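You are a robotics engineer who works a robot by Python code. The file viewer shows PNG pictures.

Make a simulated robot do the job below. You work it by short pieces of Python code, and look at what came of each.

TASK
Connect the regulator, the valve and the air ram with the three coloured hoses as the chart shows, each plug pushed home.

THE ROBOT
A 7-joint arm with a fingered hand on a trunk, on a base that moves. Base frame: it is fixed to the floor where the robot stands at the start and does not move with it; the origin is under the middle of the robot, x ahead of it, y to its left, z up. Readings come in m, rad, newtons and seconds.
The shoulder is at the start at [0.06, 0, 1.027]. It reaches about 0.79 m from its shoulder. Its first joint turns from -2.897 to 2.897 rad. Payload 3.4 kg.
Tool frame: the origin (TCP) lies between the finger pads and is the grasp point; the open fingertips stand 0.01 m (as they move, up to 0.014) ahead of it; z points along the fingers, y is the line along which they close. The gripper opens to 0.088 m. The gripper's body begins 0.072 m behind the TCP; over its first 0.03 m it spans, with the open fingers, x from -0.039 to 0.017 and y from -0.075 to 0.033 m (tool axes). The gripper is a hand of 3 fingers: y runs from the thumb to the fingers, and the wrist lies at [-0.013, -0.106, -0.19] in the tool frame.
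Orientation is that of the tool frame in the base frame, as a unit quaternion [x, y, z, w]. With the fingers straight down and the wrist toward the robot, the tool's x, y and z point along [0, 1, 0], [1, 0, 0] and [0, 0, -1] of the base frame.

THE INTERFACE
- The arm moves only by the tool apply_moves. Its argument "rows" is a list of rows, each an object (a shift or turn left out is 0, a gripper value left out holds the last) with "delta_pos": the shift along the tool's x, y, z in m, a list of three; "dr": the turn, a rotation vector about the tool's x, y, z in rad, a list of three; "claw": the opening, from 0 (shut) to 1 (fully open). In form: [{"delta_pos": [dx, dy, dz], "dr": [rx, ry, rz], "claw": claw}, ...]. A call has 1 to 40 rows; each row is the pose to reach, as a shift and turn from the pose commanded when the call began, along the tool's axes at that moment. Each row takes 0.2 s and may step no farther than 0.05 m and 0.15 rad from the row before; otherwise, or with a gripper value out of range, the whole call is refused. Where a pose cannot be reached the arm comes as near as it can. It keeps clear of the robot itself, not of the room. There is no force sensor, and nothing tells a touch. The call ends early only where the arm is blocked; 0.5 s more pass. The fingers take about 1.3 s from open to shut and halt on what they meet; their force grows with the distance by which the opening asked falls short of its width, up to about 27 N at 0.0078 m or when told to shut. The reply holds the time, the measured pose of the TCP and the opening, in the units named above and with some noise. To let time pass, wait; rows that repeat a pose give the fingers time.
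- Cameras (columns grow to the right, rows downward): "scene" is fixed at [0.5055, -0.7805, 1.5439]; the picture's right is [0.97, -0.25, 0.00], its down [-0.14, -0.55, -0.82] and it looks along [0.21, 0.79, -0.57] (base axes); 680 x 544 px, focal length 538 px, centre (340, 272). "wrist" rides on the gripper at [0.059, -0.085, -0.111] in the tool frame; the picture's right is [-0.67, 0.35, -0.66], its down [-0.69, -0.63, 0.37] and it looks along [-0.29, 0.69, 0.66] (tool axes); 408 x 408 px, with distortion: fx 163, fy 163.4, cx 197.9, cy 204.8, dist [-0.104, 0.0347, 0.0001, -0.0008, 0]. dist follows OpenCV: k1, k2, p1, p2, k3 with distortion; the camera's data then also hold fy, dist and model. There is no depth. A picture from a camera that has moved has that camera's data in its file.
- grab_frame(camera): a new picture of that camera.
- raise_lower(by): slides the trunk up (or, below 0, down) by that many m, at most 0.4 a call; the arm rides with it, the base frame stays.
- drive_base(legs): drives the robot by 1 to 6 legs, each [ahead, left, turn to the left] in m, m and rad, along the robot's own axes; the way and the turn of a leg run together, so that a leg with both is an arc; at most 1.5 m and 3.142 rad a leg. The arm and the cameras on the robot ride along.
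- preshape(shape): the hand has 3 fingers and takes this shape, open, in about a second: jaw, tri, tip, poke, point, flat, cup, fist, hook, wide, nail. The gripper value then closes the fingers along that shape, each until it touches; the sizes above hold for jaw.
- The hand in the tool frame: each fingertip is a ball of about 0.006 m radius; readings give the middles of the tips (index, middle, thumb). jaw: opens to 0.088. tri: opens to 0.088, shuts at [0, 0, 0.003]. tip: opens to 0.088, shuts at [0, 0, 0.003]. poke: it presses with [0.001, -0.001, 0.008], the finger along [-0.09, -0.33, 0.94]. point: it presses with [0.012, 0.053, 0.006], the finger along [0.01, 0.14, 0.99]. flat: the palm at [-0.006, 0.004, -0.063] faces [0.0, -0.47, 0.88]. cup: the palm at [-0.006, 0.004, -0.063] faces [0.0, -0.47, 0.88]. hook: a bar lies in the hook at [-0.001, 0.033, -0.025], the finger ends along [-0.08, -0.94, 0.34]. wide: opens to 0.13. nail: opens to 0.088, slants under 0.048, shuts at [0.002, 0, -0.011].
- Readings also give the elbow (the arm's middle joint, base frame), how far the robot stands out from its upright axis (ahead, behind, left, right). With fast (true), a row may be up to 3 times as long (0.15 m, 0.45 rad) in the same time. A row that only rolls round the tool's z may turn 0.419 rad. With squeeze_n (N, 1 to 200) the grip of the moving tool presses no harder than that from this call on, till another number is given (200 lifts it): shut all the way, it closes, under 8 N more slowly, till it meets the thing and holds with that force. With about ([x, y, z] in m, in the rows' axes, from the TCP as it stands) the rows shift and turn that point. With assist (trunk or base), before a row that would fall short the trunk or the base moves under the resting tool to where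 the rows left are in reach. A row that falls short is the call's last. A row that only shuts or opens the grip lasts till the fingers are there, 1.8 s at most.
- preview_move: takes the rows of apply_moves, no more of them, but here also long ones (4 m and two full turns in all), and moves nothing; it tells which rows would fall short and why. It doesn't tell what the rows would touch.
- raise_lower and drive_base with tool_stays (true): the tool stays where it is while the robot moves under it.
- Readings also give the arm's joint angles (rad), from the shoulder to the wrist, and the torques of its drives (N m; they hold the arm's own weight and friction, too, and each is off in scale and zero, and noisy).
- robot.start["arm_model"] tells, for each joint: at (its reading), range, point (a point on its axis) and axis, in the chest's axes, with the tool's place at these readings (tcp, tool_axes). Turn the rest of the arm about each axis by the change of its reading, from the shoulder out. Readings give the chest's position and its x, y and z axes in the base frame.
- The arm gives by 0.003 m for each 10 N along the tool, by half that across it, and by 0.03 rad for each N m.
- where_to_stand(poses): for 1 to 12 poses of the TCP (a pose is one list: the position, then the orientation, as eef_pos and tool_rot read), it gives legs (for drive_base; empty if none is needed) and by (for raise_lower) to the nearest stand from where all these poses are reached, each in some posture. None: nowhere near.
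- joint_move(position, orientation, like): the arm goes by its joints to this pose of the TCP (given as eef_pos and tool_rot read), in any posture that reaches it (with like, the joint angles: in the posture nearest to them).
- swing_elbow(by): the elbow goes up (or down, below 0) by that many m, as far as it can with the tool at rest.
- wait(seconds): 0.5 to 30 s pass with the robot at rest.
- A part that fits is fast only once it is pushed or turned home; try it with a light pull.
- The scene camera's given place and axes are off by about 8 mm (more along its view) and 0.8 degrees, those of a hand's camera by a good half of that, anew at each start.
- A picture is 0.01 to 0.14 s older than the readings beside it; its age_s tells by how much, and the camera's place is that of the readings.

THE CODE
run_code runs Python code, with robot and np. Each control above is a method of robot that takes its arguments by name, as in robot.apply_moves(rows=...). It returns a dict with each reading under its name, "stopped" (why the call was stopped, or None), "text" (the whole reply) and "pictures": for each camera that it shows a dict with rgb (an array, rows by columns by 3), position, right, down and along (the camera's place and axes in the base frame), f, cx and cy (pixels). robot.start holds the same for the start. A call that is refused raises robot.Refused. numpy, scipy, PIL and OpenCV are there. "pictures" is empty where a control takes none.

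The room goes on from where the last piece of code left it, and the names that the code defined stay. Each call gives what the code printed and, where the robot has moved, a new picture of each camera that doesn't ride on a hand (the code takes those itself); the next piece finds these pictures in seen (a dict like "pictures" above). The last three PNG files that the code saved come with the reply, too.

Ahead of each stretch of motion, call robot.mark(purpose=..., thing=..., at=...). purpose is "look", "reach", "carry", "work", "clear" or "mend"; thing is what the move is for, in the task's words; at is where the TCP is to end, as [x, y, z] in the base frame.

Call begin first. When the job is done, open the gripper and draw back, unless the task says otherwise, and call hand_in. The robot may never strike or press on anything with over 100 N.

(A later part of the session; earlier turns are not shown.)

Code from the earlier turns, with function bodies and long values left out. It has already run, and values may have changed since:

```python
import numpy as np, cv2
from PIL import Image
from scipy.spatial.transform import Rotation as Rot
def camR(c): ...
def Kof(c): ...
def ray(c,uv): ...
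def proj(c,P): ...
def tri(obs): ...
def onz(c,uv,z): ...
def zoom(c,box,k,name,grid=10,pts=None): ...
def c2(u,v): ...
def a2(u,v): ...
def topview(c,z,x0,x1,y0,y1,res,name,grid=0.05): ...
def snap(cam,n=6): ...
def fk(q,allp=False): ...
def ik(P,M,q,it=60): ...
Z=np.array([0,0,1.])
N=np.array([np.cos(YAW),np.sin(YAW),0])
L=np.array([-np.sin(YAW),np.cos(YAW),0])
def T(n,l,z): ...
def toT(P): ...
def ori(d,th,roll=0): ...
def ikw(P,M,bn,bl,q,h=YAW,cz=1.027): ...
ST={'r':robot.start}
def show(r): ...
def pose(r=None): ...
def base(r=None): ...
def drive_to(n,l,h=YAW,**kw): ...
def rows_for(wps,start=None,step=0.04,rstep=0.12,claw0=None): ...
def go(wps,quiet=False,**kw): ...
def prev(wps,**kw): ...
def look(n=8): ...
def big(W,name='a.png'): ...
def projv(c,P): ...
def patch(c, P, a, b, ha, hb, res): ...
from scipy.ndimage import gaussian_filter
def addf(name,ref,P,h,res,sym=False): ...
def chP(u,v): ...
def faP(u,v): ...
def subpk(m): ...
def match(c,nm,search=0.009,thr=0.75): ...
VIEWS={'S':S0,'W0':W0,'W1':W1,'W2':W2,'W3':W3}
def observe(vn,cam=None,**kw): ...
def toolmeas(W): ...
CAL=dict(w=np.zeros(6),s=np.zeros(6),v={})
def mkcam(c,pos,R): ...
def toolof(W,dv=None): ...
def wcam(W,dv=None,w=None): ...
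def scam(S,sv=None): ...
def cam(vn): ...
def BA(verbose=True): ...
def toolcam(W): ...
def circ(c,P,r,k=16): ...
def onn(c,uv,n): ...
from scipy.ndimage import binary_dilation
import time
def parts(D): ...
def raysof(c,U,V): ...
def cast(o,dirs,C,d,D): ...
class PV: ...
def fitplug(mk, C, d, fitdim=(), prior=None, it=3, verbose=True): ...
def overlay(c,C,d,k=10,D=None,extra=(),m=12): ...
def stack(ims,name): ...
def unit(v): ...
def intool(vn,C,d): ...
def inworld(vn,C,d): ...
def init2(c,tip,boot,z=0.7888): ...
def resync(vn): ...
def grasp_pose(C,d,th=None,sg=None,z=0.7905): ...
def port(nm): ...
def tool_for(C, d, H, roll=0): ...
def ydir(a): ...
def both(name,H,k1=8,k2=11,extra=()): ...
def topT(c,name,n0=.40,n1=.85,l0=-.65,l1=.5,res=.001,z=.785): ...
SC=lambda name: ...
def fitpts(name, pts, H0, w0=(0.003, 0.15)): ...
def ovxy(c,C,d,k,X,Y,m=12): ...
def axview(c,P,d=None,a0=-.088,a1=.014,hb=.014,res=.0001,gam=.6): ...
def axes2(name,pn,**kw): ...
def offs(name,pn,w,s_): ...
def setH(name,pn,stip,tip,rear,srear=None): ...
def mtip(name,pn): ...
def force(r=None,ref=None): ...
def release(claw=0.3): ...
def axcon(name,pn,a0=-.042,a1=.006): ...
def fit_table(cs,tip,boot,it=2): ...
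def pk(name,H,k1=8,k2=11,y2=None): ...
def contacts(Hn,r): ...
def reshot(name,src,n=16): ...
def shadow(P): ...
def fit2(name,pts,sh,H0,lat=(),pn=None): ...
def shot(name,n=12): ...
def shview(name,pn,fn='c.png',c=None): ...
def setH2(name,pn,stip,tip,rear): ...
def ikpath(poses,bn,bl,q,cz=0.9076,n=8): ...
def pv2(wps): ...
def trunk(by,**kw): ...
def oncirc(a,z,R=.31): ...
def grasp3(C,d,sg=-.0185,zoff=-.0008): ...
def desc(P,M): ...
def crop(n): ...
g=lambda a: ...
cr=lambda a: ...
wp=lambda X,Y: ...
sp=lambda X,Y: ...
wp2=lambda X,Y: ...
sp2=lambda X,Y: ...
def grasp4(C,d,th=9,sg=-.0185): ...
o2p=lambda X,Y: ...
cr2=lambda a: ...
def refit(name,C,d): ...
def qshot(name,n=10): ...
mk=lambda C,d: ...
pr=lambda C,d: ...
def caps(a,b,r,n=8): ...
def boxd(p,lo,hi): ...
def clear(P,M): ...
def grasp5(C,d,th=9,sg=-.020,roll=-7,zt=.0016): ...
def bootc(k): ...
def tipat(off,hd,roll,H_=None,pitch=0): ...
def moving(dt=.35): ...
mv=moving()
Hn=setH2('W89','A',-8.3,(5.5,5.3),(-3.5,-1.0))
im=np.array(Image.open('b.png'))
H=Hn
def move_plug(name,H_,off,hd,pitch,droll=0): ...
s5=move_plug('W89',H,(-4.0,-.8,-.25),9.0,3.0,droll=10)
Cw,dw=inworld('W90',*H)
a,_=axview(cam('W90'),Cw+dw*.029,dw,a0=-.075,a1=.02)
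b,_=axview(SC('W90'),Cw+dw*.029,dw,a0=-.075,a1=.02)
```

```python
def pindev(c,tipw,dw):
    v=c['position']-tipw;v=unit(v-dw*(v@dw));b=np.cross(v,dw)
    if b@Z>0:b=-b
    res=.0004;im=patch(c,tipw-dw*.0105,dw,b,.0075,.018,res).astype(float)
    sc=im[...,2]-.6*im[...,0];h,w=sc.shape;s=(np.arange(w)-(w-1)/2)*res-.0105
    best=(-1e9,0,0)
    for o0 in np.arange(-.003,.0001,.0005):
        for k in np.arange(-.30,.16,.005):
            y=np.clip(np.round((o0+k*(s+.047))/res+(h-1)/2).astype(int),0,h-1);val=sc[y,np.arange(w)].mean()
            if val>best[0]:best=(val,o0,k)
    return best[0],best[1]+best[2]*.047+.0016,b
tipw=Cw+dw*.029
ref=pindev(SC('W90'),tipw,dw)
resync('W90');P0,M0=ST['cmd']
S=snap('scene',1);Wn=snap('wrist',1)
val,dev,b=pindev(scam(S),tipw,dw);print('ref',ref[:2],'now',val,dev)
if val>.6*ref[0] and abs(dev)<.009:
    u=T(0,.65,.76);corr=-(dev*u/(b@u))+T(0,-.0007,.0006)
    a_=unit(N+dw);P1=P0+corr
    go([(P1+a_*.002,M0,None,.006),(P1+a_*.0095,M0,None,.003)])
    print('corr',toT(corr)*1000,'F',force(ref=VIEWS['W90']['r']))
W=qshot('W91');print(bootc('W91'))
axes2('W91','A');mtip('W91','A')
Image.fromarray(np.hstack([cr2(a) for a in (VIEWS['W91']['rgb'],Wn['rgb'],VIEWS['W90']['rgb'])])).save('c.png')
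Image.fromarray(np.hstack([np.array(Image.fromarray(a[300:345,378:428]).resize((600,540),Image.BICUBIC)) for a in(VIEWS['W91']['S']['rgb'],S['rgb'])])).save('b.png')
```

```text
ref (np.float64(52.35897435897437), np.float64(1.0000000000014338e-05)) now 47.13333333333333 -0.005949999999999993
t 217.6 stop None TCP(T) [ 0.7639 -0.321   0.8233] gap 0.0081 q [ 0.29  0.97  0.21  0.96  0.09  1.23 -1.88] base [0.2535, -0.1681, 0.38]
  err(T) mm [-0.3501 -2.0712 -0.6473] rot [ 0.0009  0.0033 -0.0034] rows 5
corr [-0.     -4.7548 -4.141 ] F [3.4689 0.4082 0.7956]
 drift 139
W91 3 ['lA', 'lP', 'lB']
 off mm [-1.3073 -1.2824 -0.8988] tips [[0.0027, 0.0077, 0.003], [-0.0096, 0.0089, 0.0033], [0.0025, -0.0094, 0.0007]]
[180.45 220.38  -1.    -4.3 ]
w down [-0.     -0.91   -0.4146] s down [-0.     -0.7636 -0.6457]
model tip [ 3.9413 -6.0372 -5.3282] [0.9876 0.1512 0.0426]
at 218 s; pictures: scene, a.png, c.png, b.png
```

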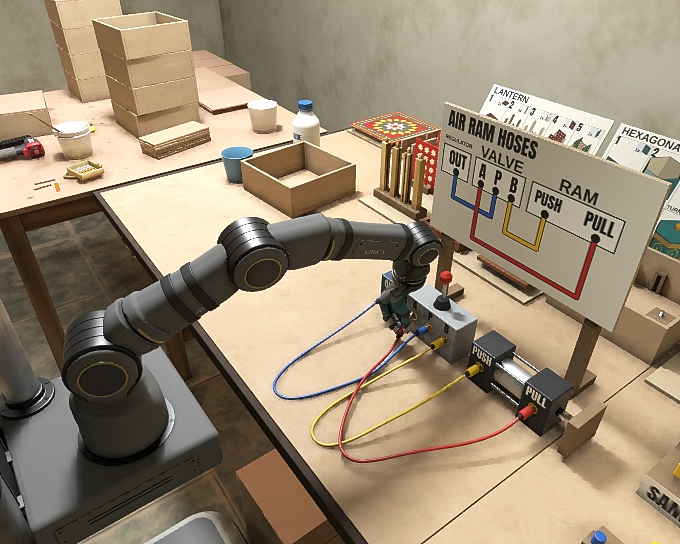

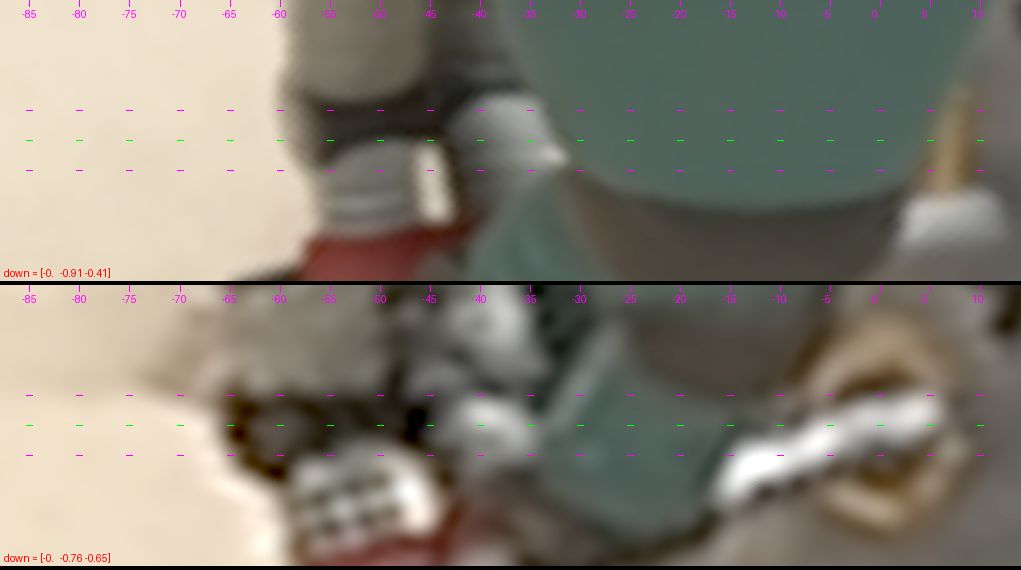

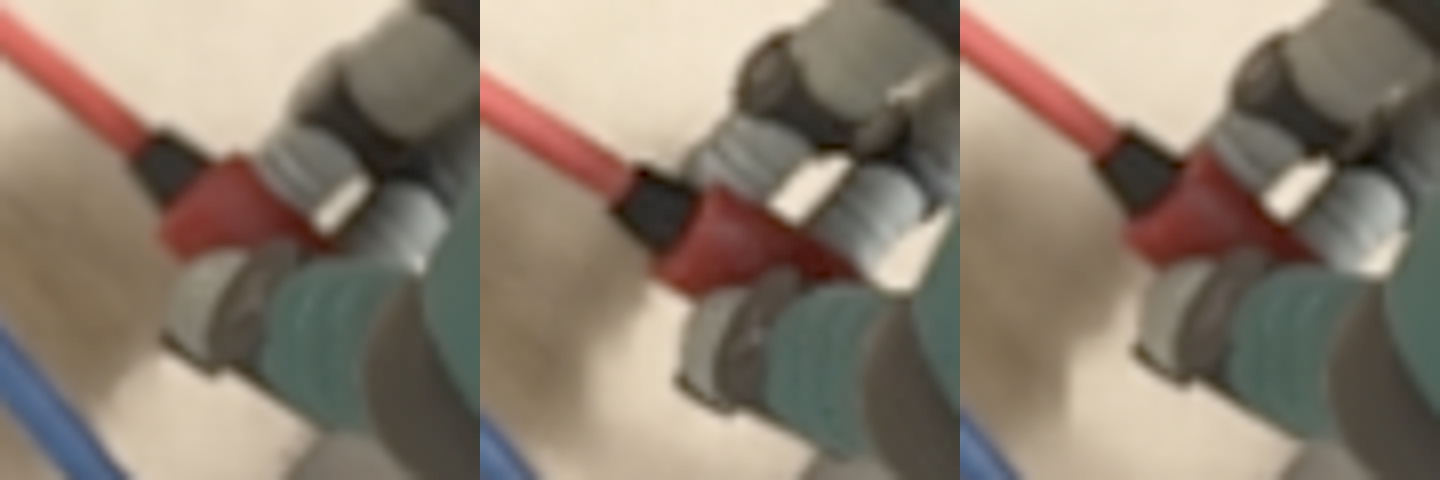

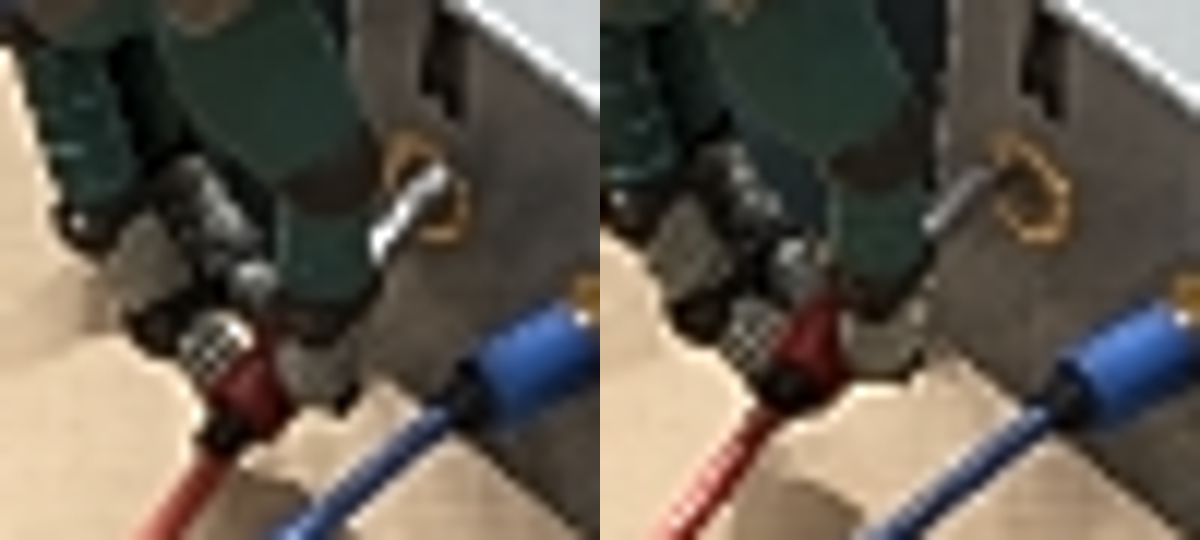

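```python
Wn=snap('wrist',1);S=snap('scene',1)
a=Wn['rgb'][212:240,176:200].astype(float);red=((a[...,0]>1.8*a[...,1])&(a[...,0]>50)).mean()
a=VIEWS['W91']['rgb'][212:240,176:200].astype(float);red0=((a[...,0]>1.8*a[...,1])&(a[...,0]>50)).mean()
print('red',red,red0)
P0,M0=ST['cmd']
if red>.5*red0:
    Ma=Rot.from_rotvec(-L*np.radians(3)).as_matrix()@M0;Mb=Rot.from_rotvec(-L*np.radians(6)).as_matrix()@M0
    robot.mark(purpose='mend',thing='last red hose plug at A',at=[float(v) for v in P0+Z*.0125])
    go([(P0+N*.0006+Z*.006,Ma),(P0+N*.0000+Z*.0125,Mb)],step=.004)
    print('F',force(ref=VIEWS['W90']['r']))
W=qshot('W92');print(bootc('W92'))
axes2('W92','A');mtip('W92','A')
Image.fromarray(np.hstack([cr2(a) for a in (VIEWS['W92']['rgb'],Wn['rgb'],VIEWS['W87']['rgb'])])).save('c.png')
Image.fromarray(np.hstack([np.array(Image.fromarray(a[300:345,378:428]).resize((600,540),Image.BICUBIC)) for a in(VIEWS['W92']['S']['rgb'],S['rgb'])])).save('b.png')
```

```text
red 0.1875 0.20684523809523808
t 219.9 stop None TCP(T) [ 0.7663 -0.3201  0.8357] gap 0.0084 q [ 0.33  0.84  0.24  1.15  0.12  1.07 -1.93] base [0.2536, -0.1681, 0.38]
  err(T) mm [ 2.0345 -1.1692 -0.7473] rot [-0.0005 -0.0051 -0.0024] rows 4
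F [ 0.6379 -0.4401 -0.8232]
 drift 144
W92 2 ['lP', 'lB']
 off mm [ 1.1716 -0.5648 -0.6594] tips [[0.0058, 0.0062, 0.002], [-0.0111, 0.0122, 0.0042], [-0.003, -0.0107, 0.0013]]
[179.67 227.07  -5.94   0.28]
w down [ 0.     -0.9176 -0.3975] s down [ 0.     -0.7636 -0.6457]
model tip [ 5.8822 -5.2891 12.6483] [0.9765 0.1518 0.1529]
at 221 s; pictures: scene, a.png, c.png, b.png
```

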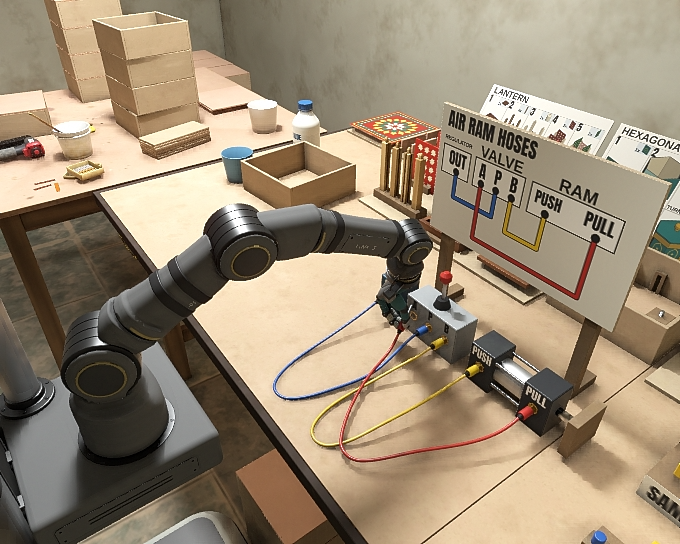

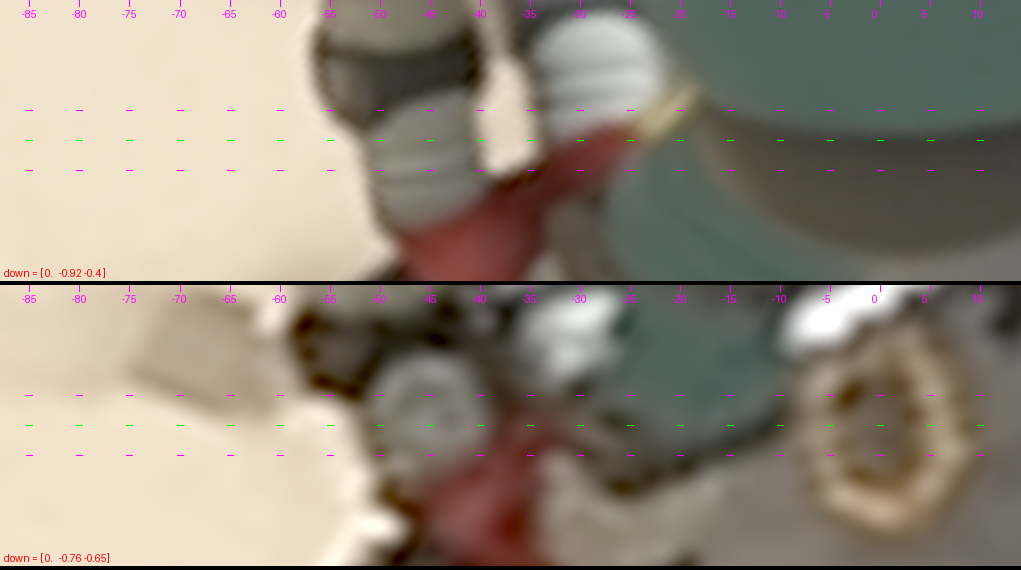

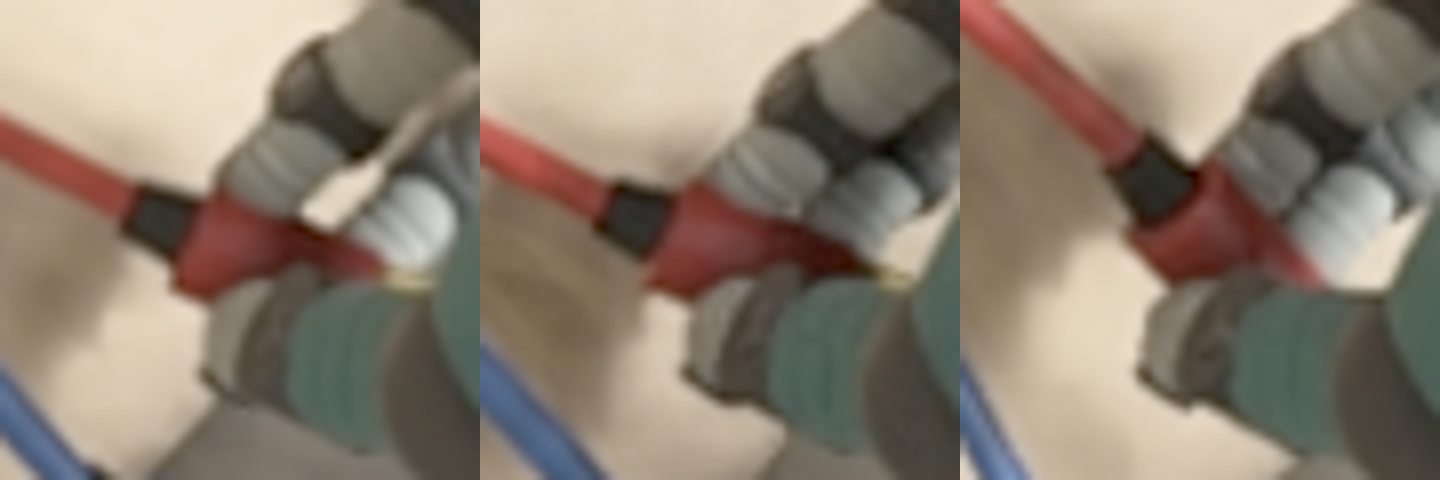

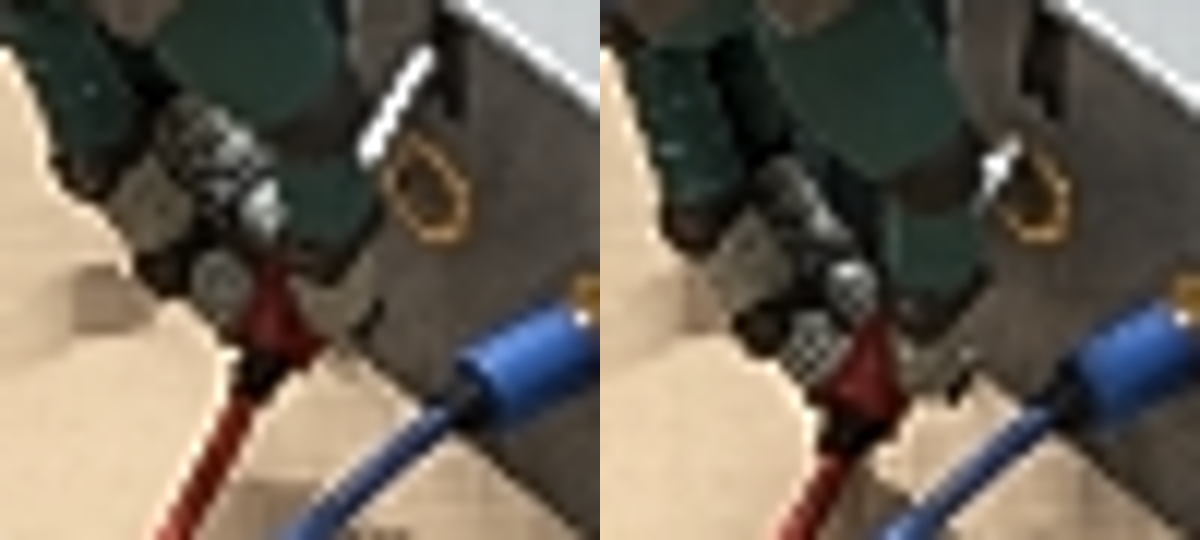

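```python
P0,M0=ST['cmd']
m1=(P0-N*.018+L*.004-Z*.002,Rot.from_rotvec(Z*np.radians(10)).as_matrix()@M0,0.0)
m2=(T(.715,-.298,.812),ori(ydir(36),4,-10),0.0)
m3=(T(.708,-.295,.802),ori(ydir(46),2,-6),0.0)
m4=(T(.708,-.295,.802),ori(ydir(50),2,-6),0.3)
robot.mark(purpose='mend',thing='last red hose plug',at=[float(v) for v in m4[0]])
go([m1,m2,m3,m4,m4],step=.02,rstep=.14)
W=shot('W93')
topT(SC('W93'),'c.png',n0=.40,n1=.90,l0=-.70,l1=.0,res=.0007)
Image.fromarray(W['rgb']).resize((1020,1020),Image.BICUBIC).save('a.png')
Image.fromarray(VIEWS['W93']['S']['rgb'][280:390,320:450]).resize((1170,990),Image.BICUBIC).save('b.png')
```

```text
t 223.4 stop None TCP(T) [ 0.7104 -0.2954  0.8027] gap 0.0229 q [ 0.34  1.13  0.36  0.83 -0.    1.66 -2.55] base [0.2536, -0.1681, 0.38]
  err(T) mm [ 2.3706 -0.4393  0.7   ] rot [ 0.0037 -0.0021 -0.0048] rows 10
W93 1 ['lOUT']
 off mm [ 0.4782 -0.1459 -0.1982] rot [ 0.0032 -0.0013 -0.0033] tips [[0.0056, 0.0179, 0.0025], [-0.0094, 0.0187, 0.0033], [-0.0011, -0.019, 0.0023]] tq [0.17, -12.44, 1.38, -3.97, 0.25, 0.24, 0.04]
at 223 s; pictures: scene, c.png, a.png, b.png
```

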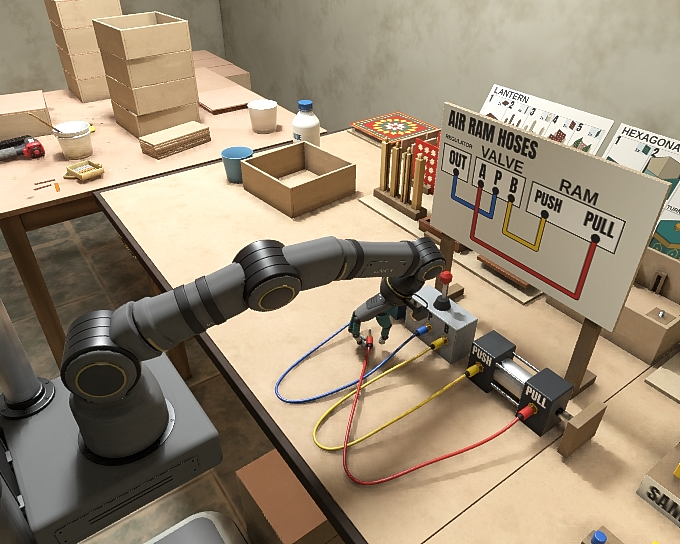

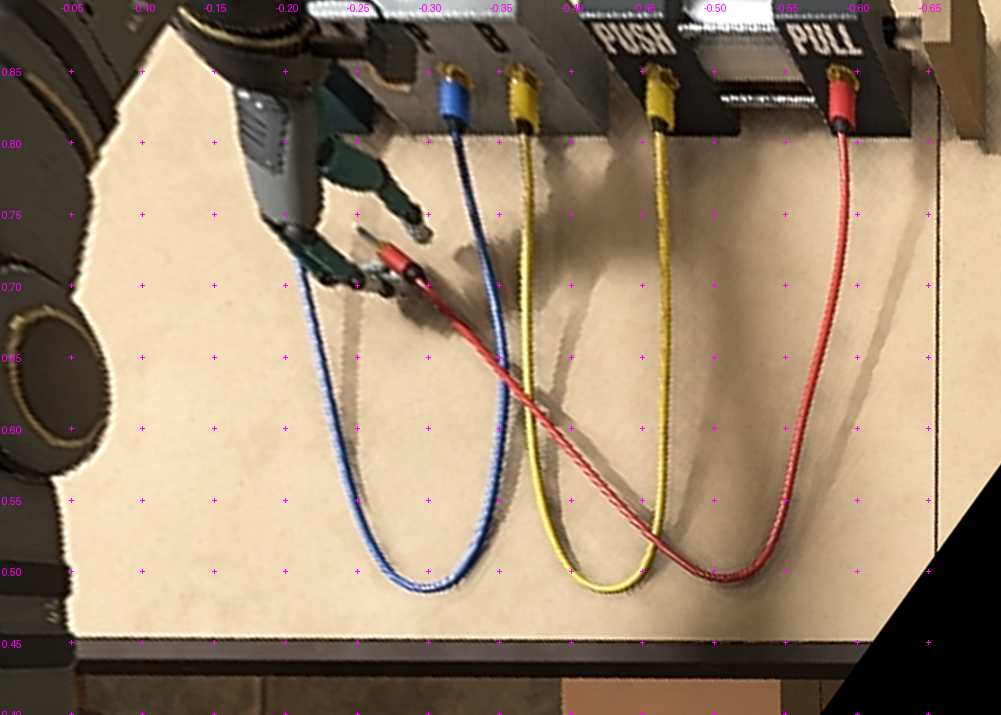

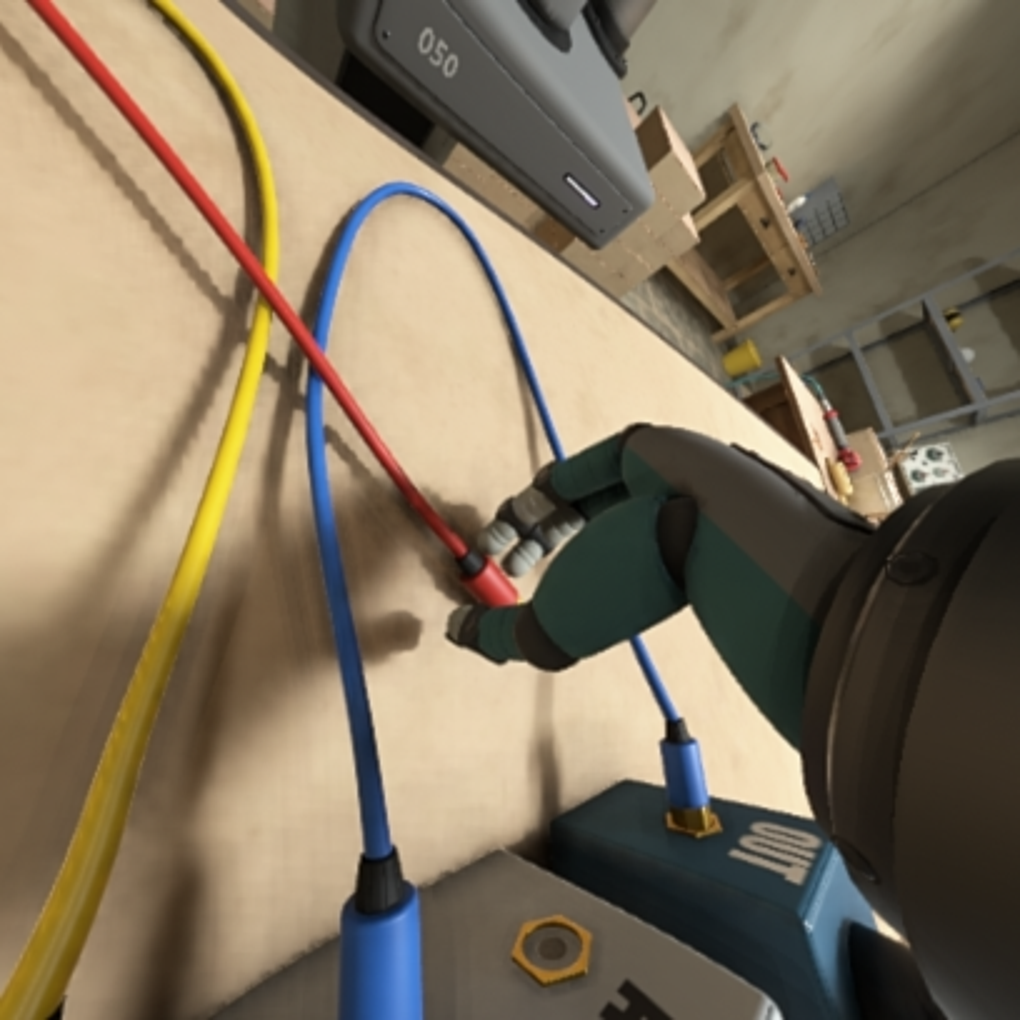

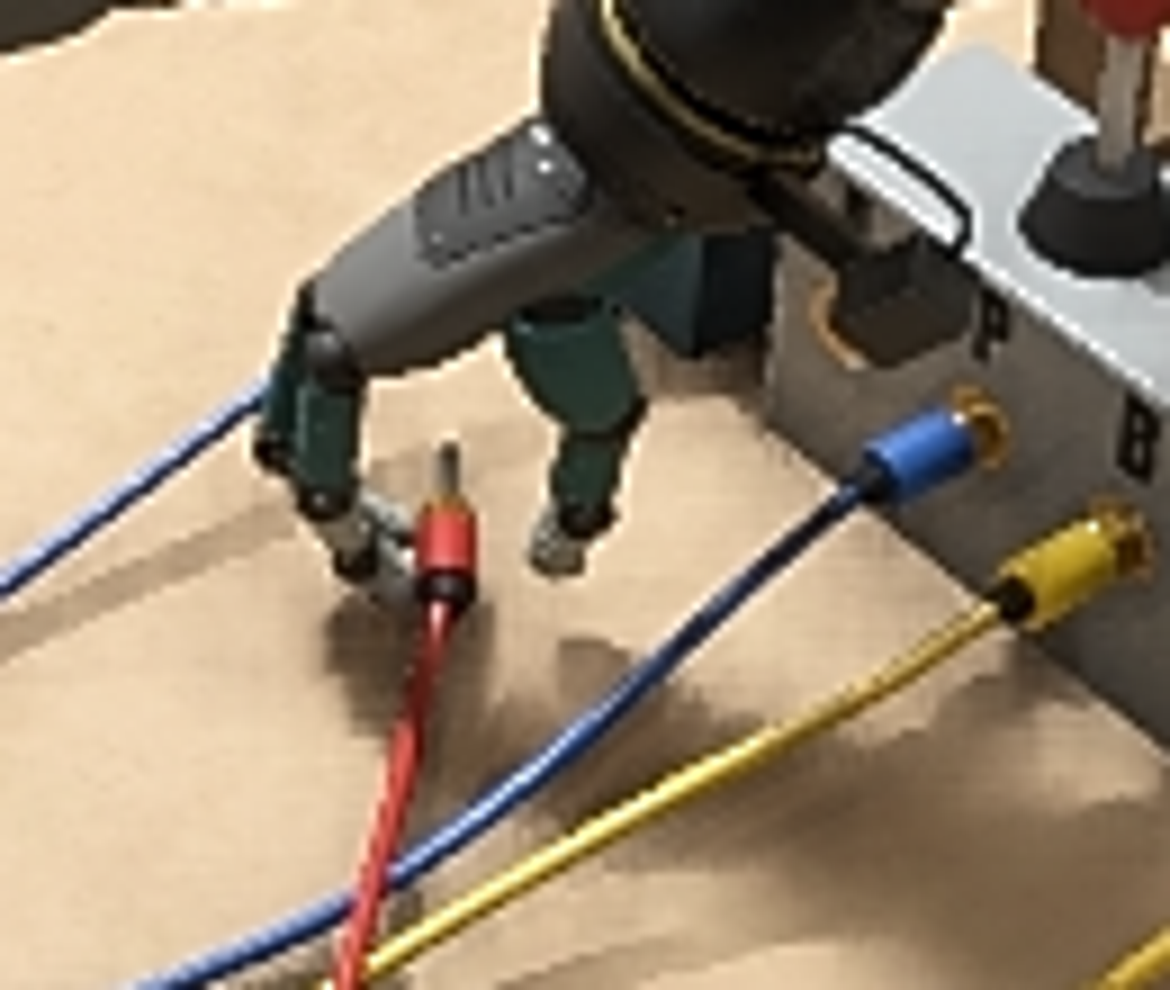

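```python
Hg=(np.array([-.025,.008,.012]),unit([-.98,0,.15]))
Hl=fitpts('W93',[('w',-.037,wp2(463,555),.6),('w',-.030,wp2(476,570),.6),('w',-.012,wp2(502,598),1.5),('s',-.030,sp2(444,580),.8),('s',-.004,sp2(447,512),.8),('s',.028,sp2(448,450),.6)],Hg,w0=(.03,.5))
Cw,dw=inworld('W93',*Hl);print(Hl,toT(Cw),toT(dw))
def handmask(name):
    a=VIEWS[name]['rgb'].astype(float);m=((a[...,1]>a[...,0]+4)&(a[...,0]<90))
    m[:228,:200]=False
    from scipy.ndimage import binary_closing
    m=binary_dilation(binary_closing(m,iterations=2),iterations=1).astype('u1')
    P,M=toolof(VIEWS[name],CAL['v'][name]);c=cam(name)
    for t,r_ in zip(VIEWS[name]['r']['fingertips'],(6,6,8)):
        u,v=projv(c,P+M@np.array(t));cv2.circle(m,(int(round(u)),int(round(v))),r_,1,-1)
    m[243:290,185:260]=1;m[225:290,213:260]=1
    return m>0
ex=handmask('W93')
ms=np.zeros((544,680),bool);ms[332:350,355:366]=True
mk=lambda C,d:[PV(cam('W93'),C,d,excl=ex),PV(SC('W93'),C,d,excl=ms)]
C1,d1,_=fitplug(mk,Cw,dw)
print(toT(C1),toT(d1),toT(C1+d1*.029),np.degrees(np.arctan2(d1@L,d1@N)),np.degrees(np.arcsin(d1[2])),intool('W93',C1-d1*.02,d1))
contacts(intool('W93',C1,d1),VIEWS['W93']['r'])
both('W93',intool('W93',C1,d1),k2=14)
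im=np.array(Image.open('b.png'));Image.fromarray(g(im)).save('b.png')
```

```text
res [ 1.1  0.9 -0.6 -1.  -0.4 -0.1  0.7  0.6  0.2  1.2 -0.  -0.7 -0.  -0.1 -0.   0.1  0.1]
(array([-0.0251,  0.0054,  0.0119]), array([-0.9805,  0.0428,  0.1916])) [ 0.7217 -0.273   0.7904] [ 0.6169  0.7711 -0.1576]
rms [np.float64(14.8), np.float64(23.1)] sd mm [0.0243 0.0442 0.0499 0.0267 0.042 ] {}
[ 0.7207 -0.2728  0.789 ] [ 0.5983  0.7825 -0.1725] [ 0.738  -0.2501  0.784 ] 52.59707721269535 -9.935893649188747 (array([-0.0049,  0.0051,  0.0091]), array([-0.9767,  0.0658,  0.2041]))
s -30.8 dist 14.2 angle(+ = tip beyond the axis) -18
s -15.9 dist 14.9 angle(+ = tip beyond the axis) -26
s -26.7 dist 24.4 angle(+ = tip beyond the axis) -13
at 223 s; pictures: b.png
```

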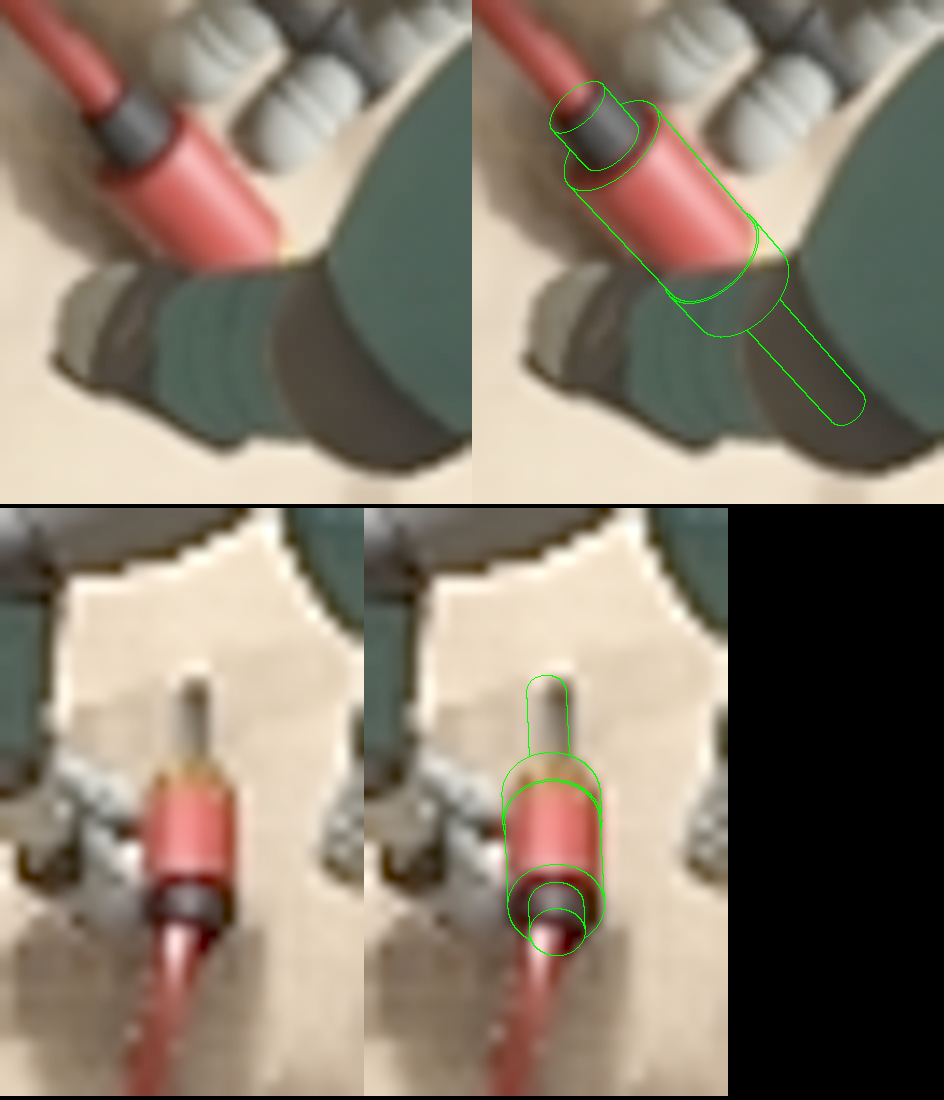

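```python
Cp=T(.7212,-.2731,.7893);dp=unit(ydir(50.8)-Z*np.tan(np.radians(9.8)))
def grasp6(C,d,th=13,sg=-.020,roll=-6,pt=(0.0003,-0.0019,.0014)):
    M=ori(d,th,roll);return C+d*sg-M@np.array(pt),M
G=grasp6(Cp,dp);print(desc(*G),clear(*G))
resync('W93');print(toT(G[0]-ST['cmd'][0])*1000)
robot.mark(purpose='mend',thing='last red hose plug',at=[float(v) for v in G[0]])
go([(G[0]+Z*.003,G[1],.3),G+(.3,)],step=.012)
W=shot('W94')
ex=handmask('W94')
mk=lambda C,d:[PV(cam('W94'),C,d,excl=ex),PV(SC('W94'),C,d)]
C1,d1,_=fitplug(mk,Cp,dp)
print(toT(C1),np.degrees(np.arctan2(d1@L,d1@N)),np.degrees(np.arcsin(d1[2])),intool('W94',C1-d1*.02,d1),'prior',intool('W94',Cp-dp*.02,dp),bootc('W94'))
both('W94',intool('W94',C1,d1),k2=14)
im=np.array(Image.open('b.png'));Image.fromarray(g(im)).save('b.png')
Image.fromarray(np.hstack([cr2(VIEWS[k]['rgb']) for k in ('W94','W84','W80')])).save('c.png')
```

```text
(array([ 0.7073, -0.2869,  0.7939]), 'lean', np.float64(6.6), 'roll', np.float64(-1.2)) {'lever': 32, 'knob': 70, 'valve': 47, 'reg': 62, 'Pplug': 33, 'OUTplug': 67, 'table': 3}
[-1.1969  8.2064 -7.8865]
t 224.3 stop None TCP(T) [ 0.7072 -0.2869  0.794 ] gap 0.0248 q [ 0.34  1.12  0.37  0.87 -0.01  1.62 -2.58] base [0.2536, -0.1681, 0.38]
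  err(T) mm [-0.0604  0.0043  0.0847] rot [ 0.0017 -0.0044 -0.0033] rows 2
W94 1 ['lOUT']
 off mm [-0.6573  0.0074 -0.1235] rot [ 0.0003 -0.0015 -0.0017] tips [[0.0056, 0.0191, 0.0026], [-0.0094, 0.0187, 0.0033], [0.0004, -0.0196, 0.0022]] tq [0.17, -11.75, 1.4, -3.8, 0.25, 0.19, 0.0]
rms [np.float64(11.6), np.float64(19.0)] sd mm [0.0312 0.0464 0.0532 0.0331 0.052 ] {}
[ 0.7209 -0.2714  0.7873] 51.29243325252329 -9.874377325542294 (array([-0.0011, -0.0011,  0.0033]), array([-0.974 ,  0.0105,  0.2263])) prior (array([-0.0001, -0.0024,  0.0014]), array([-0.9741,  0.002 ,  0.2259])) [184.18 225.96  -1.79   2.37]
at 224 s; pictures: scene, b.png, c.png
```

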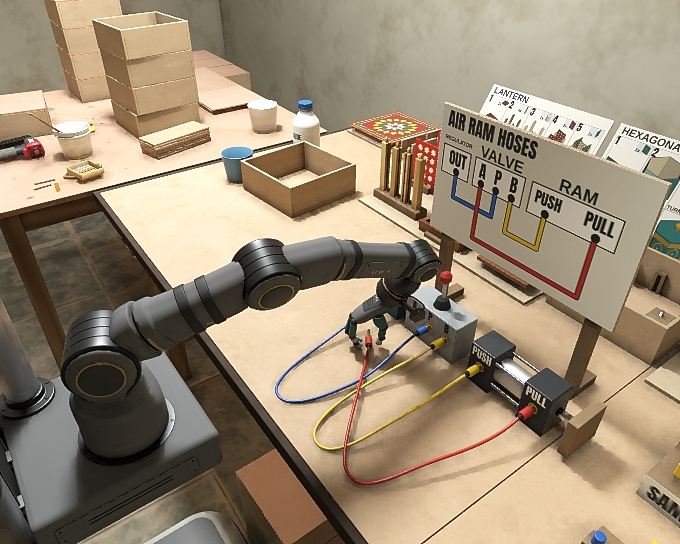

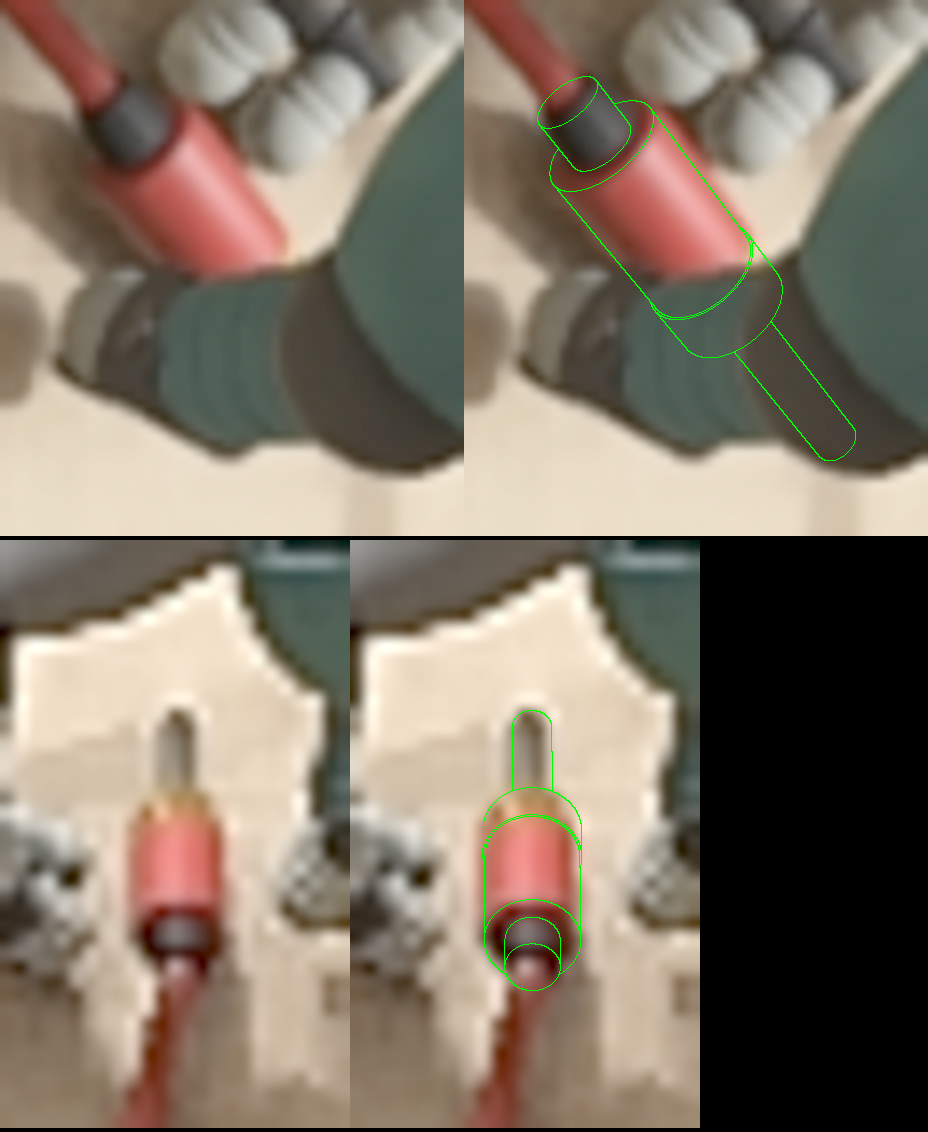

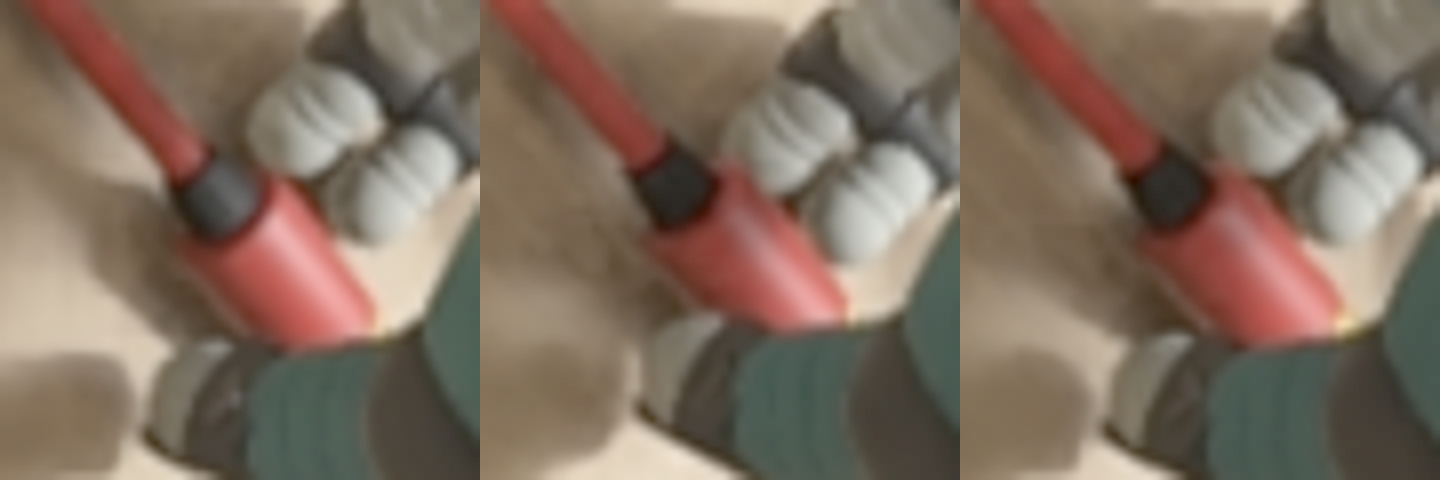

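```python
P0,M0=ST['cmd'];P1=P0+M0@np.array([-.0006,.0012,.0013])
go([(P1,M0,.3)])
W=shot('W95')
Ce=(C1+Cp)/2+T(-.0003,.0006,0)
print(intool('W95',C1-d1*.02,d1),'prior',intool('W95',Cp-dp*.02,dp),bootc('W95'))
sc2=lambda k,x,y:np.array(Image.fromarray(VIEWS[k]['S']['rgb'][y-12:y+12,x-15:x+15]).resize((480,384),Image.BICUBIC))
Image.fromarray(np.vstack([np.hstack([cr2(VIEWS[k]['rgb']) for k in ('W95','W94','W80')]),np.hstack([sc2('W95',368,340),sc2('W94',368,340),sc2('W80',371,334)])])).save('c.png')
```

```text
t 225.1 stop None TCP(T) [ 0.7083 -0.287   0.792 ] gap 0.0251 q [ 0.34  1.12  0.37  0.87 -0.01  1.62 -2.58] base [0.2536, -0.1681, 0.38]
  err(T) mm [ 1.4021 -1.2601 -0.5333] rot [ 0.0031 -0.0019 -0.0032] rows 1
W95 1 ['lOUT']
 off mm [-0.1547 -0.8201 -0.4002] rot [ 0.0004 -0.0013 -0.0019] tips [[0.0055, 0.019, 0.0021], [-0.0094, 0.0187, 0.0033], [0.0004, -0.0196, 0.0022]] tq [-0.03, -11.55, 1.53, -3.89, 0.27, 0.19, 0.04]
(array([-0.0009, -0.0015,  0.0016]), array([-0.974 ,  0.0107,  0.2263])) prior (array([ 0.0001, -0.0028, -0.0003]), array([-0.9742,  0.0022,  0.2259])) [185.   225.64  -0.96   2.66]
at 225 s; pictures: scene, c.png
```

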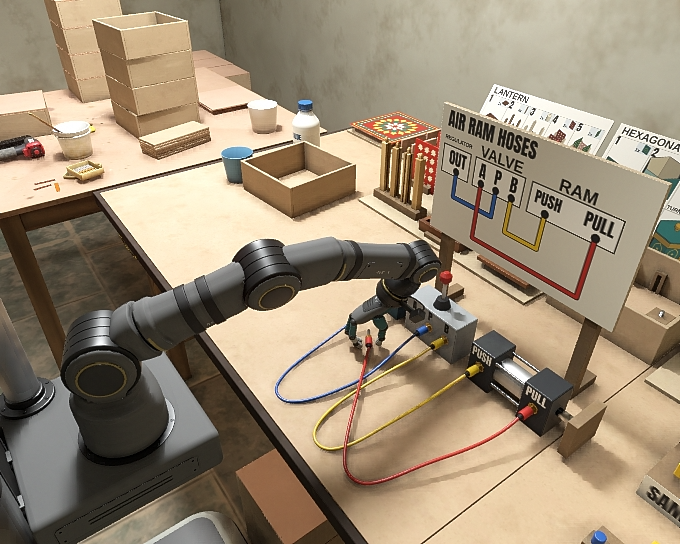

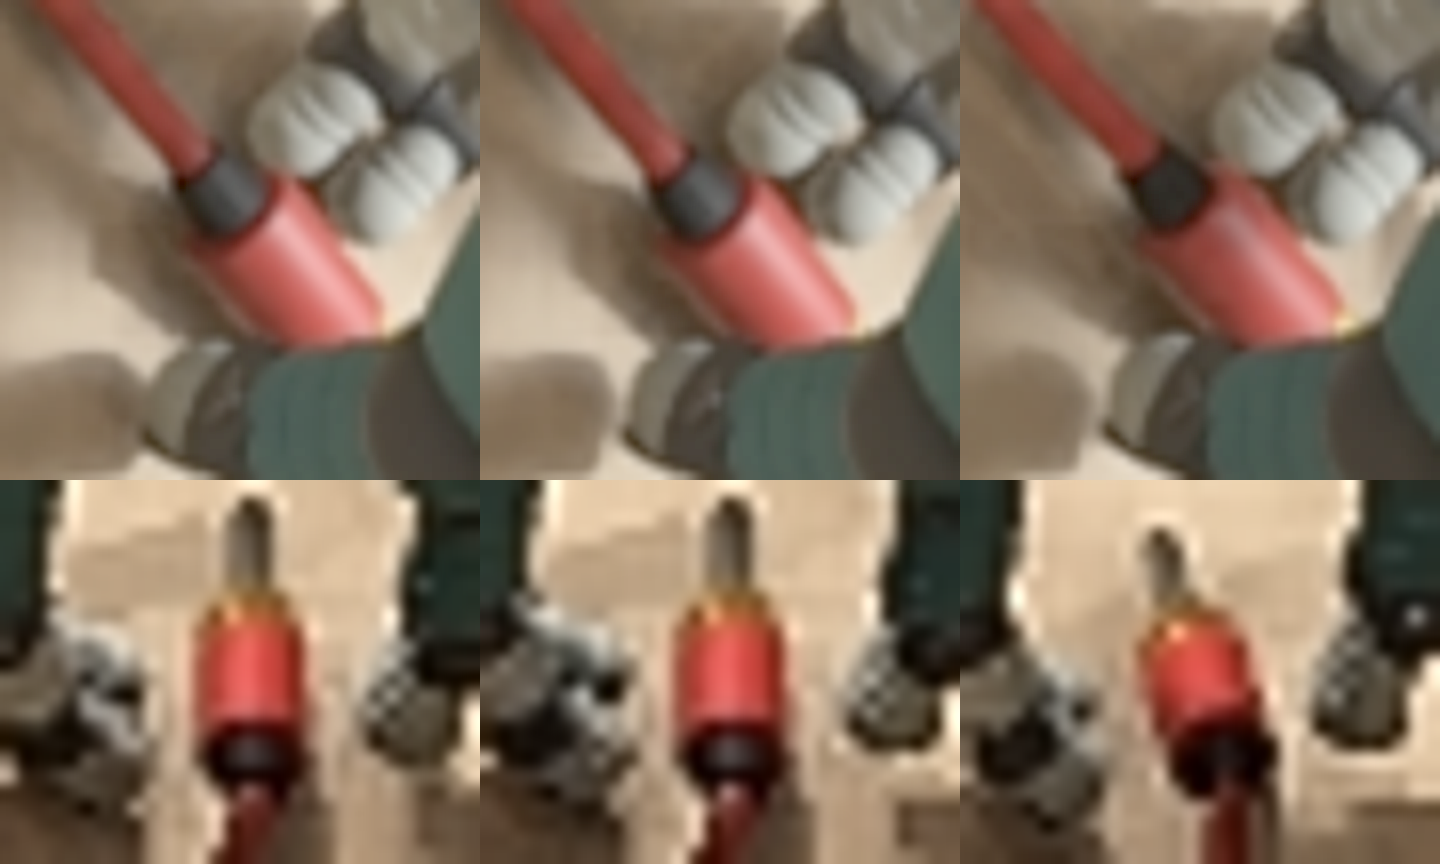

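```python
P0,M0=ST['cmd'];P1=P0+M0@np.array([-.0003,.0014,-.0005])
go([(P1,M0,.3),(P1,M0,.3),(P1,M0,0.0)],squeeze_n=24)
W=qshot('W96')
Hp=intool('W96',C1,d1);print(Hp,Hp[0]-Hp[1]*.02,bootc('W96'))
both('W96',Hp,k2=14)
im=np.array(Image.open('b.png'));Image.fromarray(g(im)).save('b.png')
Image.fromarray(np.vstack([np.hstack([cr2(VIEWS[k]['rgb']) for k in ks]) for ks in(('W96','W85','W81'),('W59','W21','W40'))])).save('c.png')
```

```text
t 226.9 stop None TCP(T) [ 0.7064 -0.2849  0.7927] gap 0.0082 q [ 0.34  1.12  0.37  0.88 -0.01  1.61 -2.58] base [0.2536, -0.1681, 0.38]
  err(T) mm [ 0.506  -0.2547 -0.2021] rot [ 0.0017 -0.0044 -0.0033] rows 3
 drift 26
W96 1 ['lOUT']
 off mm [-0.2435 -0.1312 -0.7023] tips [[0.0058, 0.0082, 0.0027], [-0.0086, 0.0095, 0.0041], [0.0004, -0.0127, 0.0033]]
(array([-0.0196, -0.0032,  0.0064]), array([-0.974 ,  0.0119,  0.2263])) [-0.0001 -0.0034  0.0019] [184.18 225.5   -1.49   2.02]
at 227 s; pictures: scene, b.png, c.png
```

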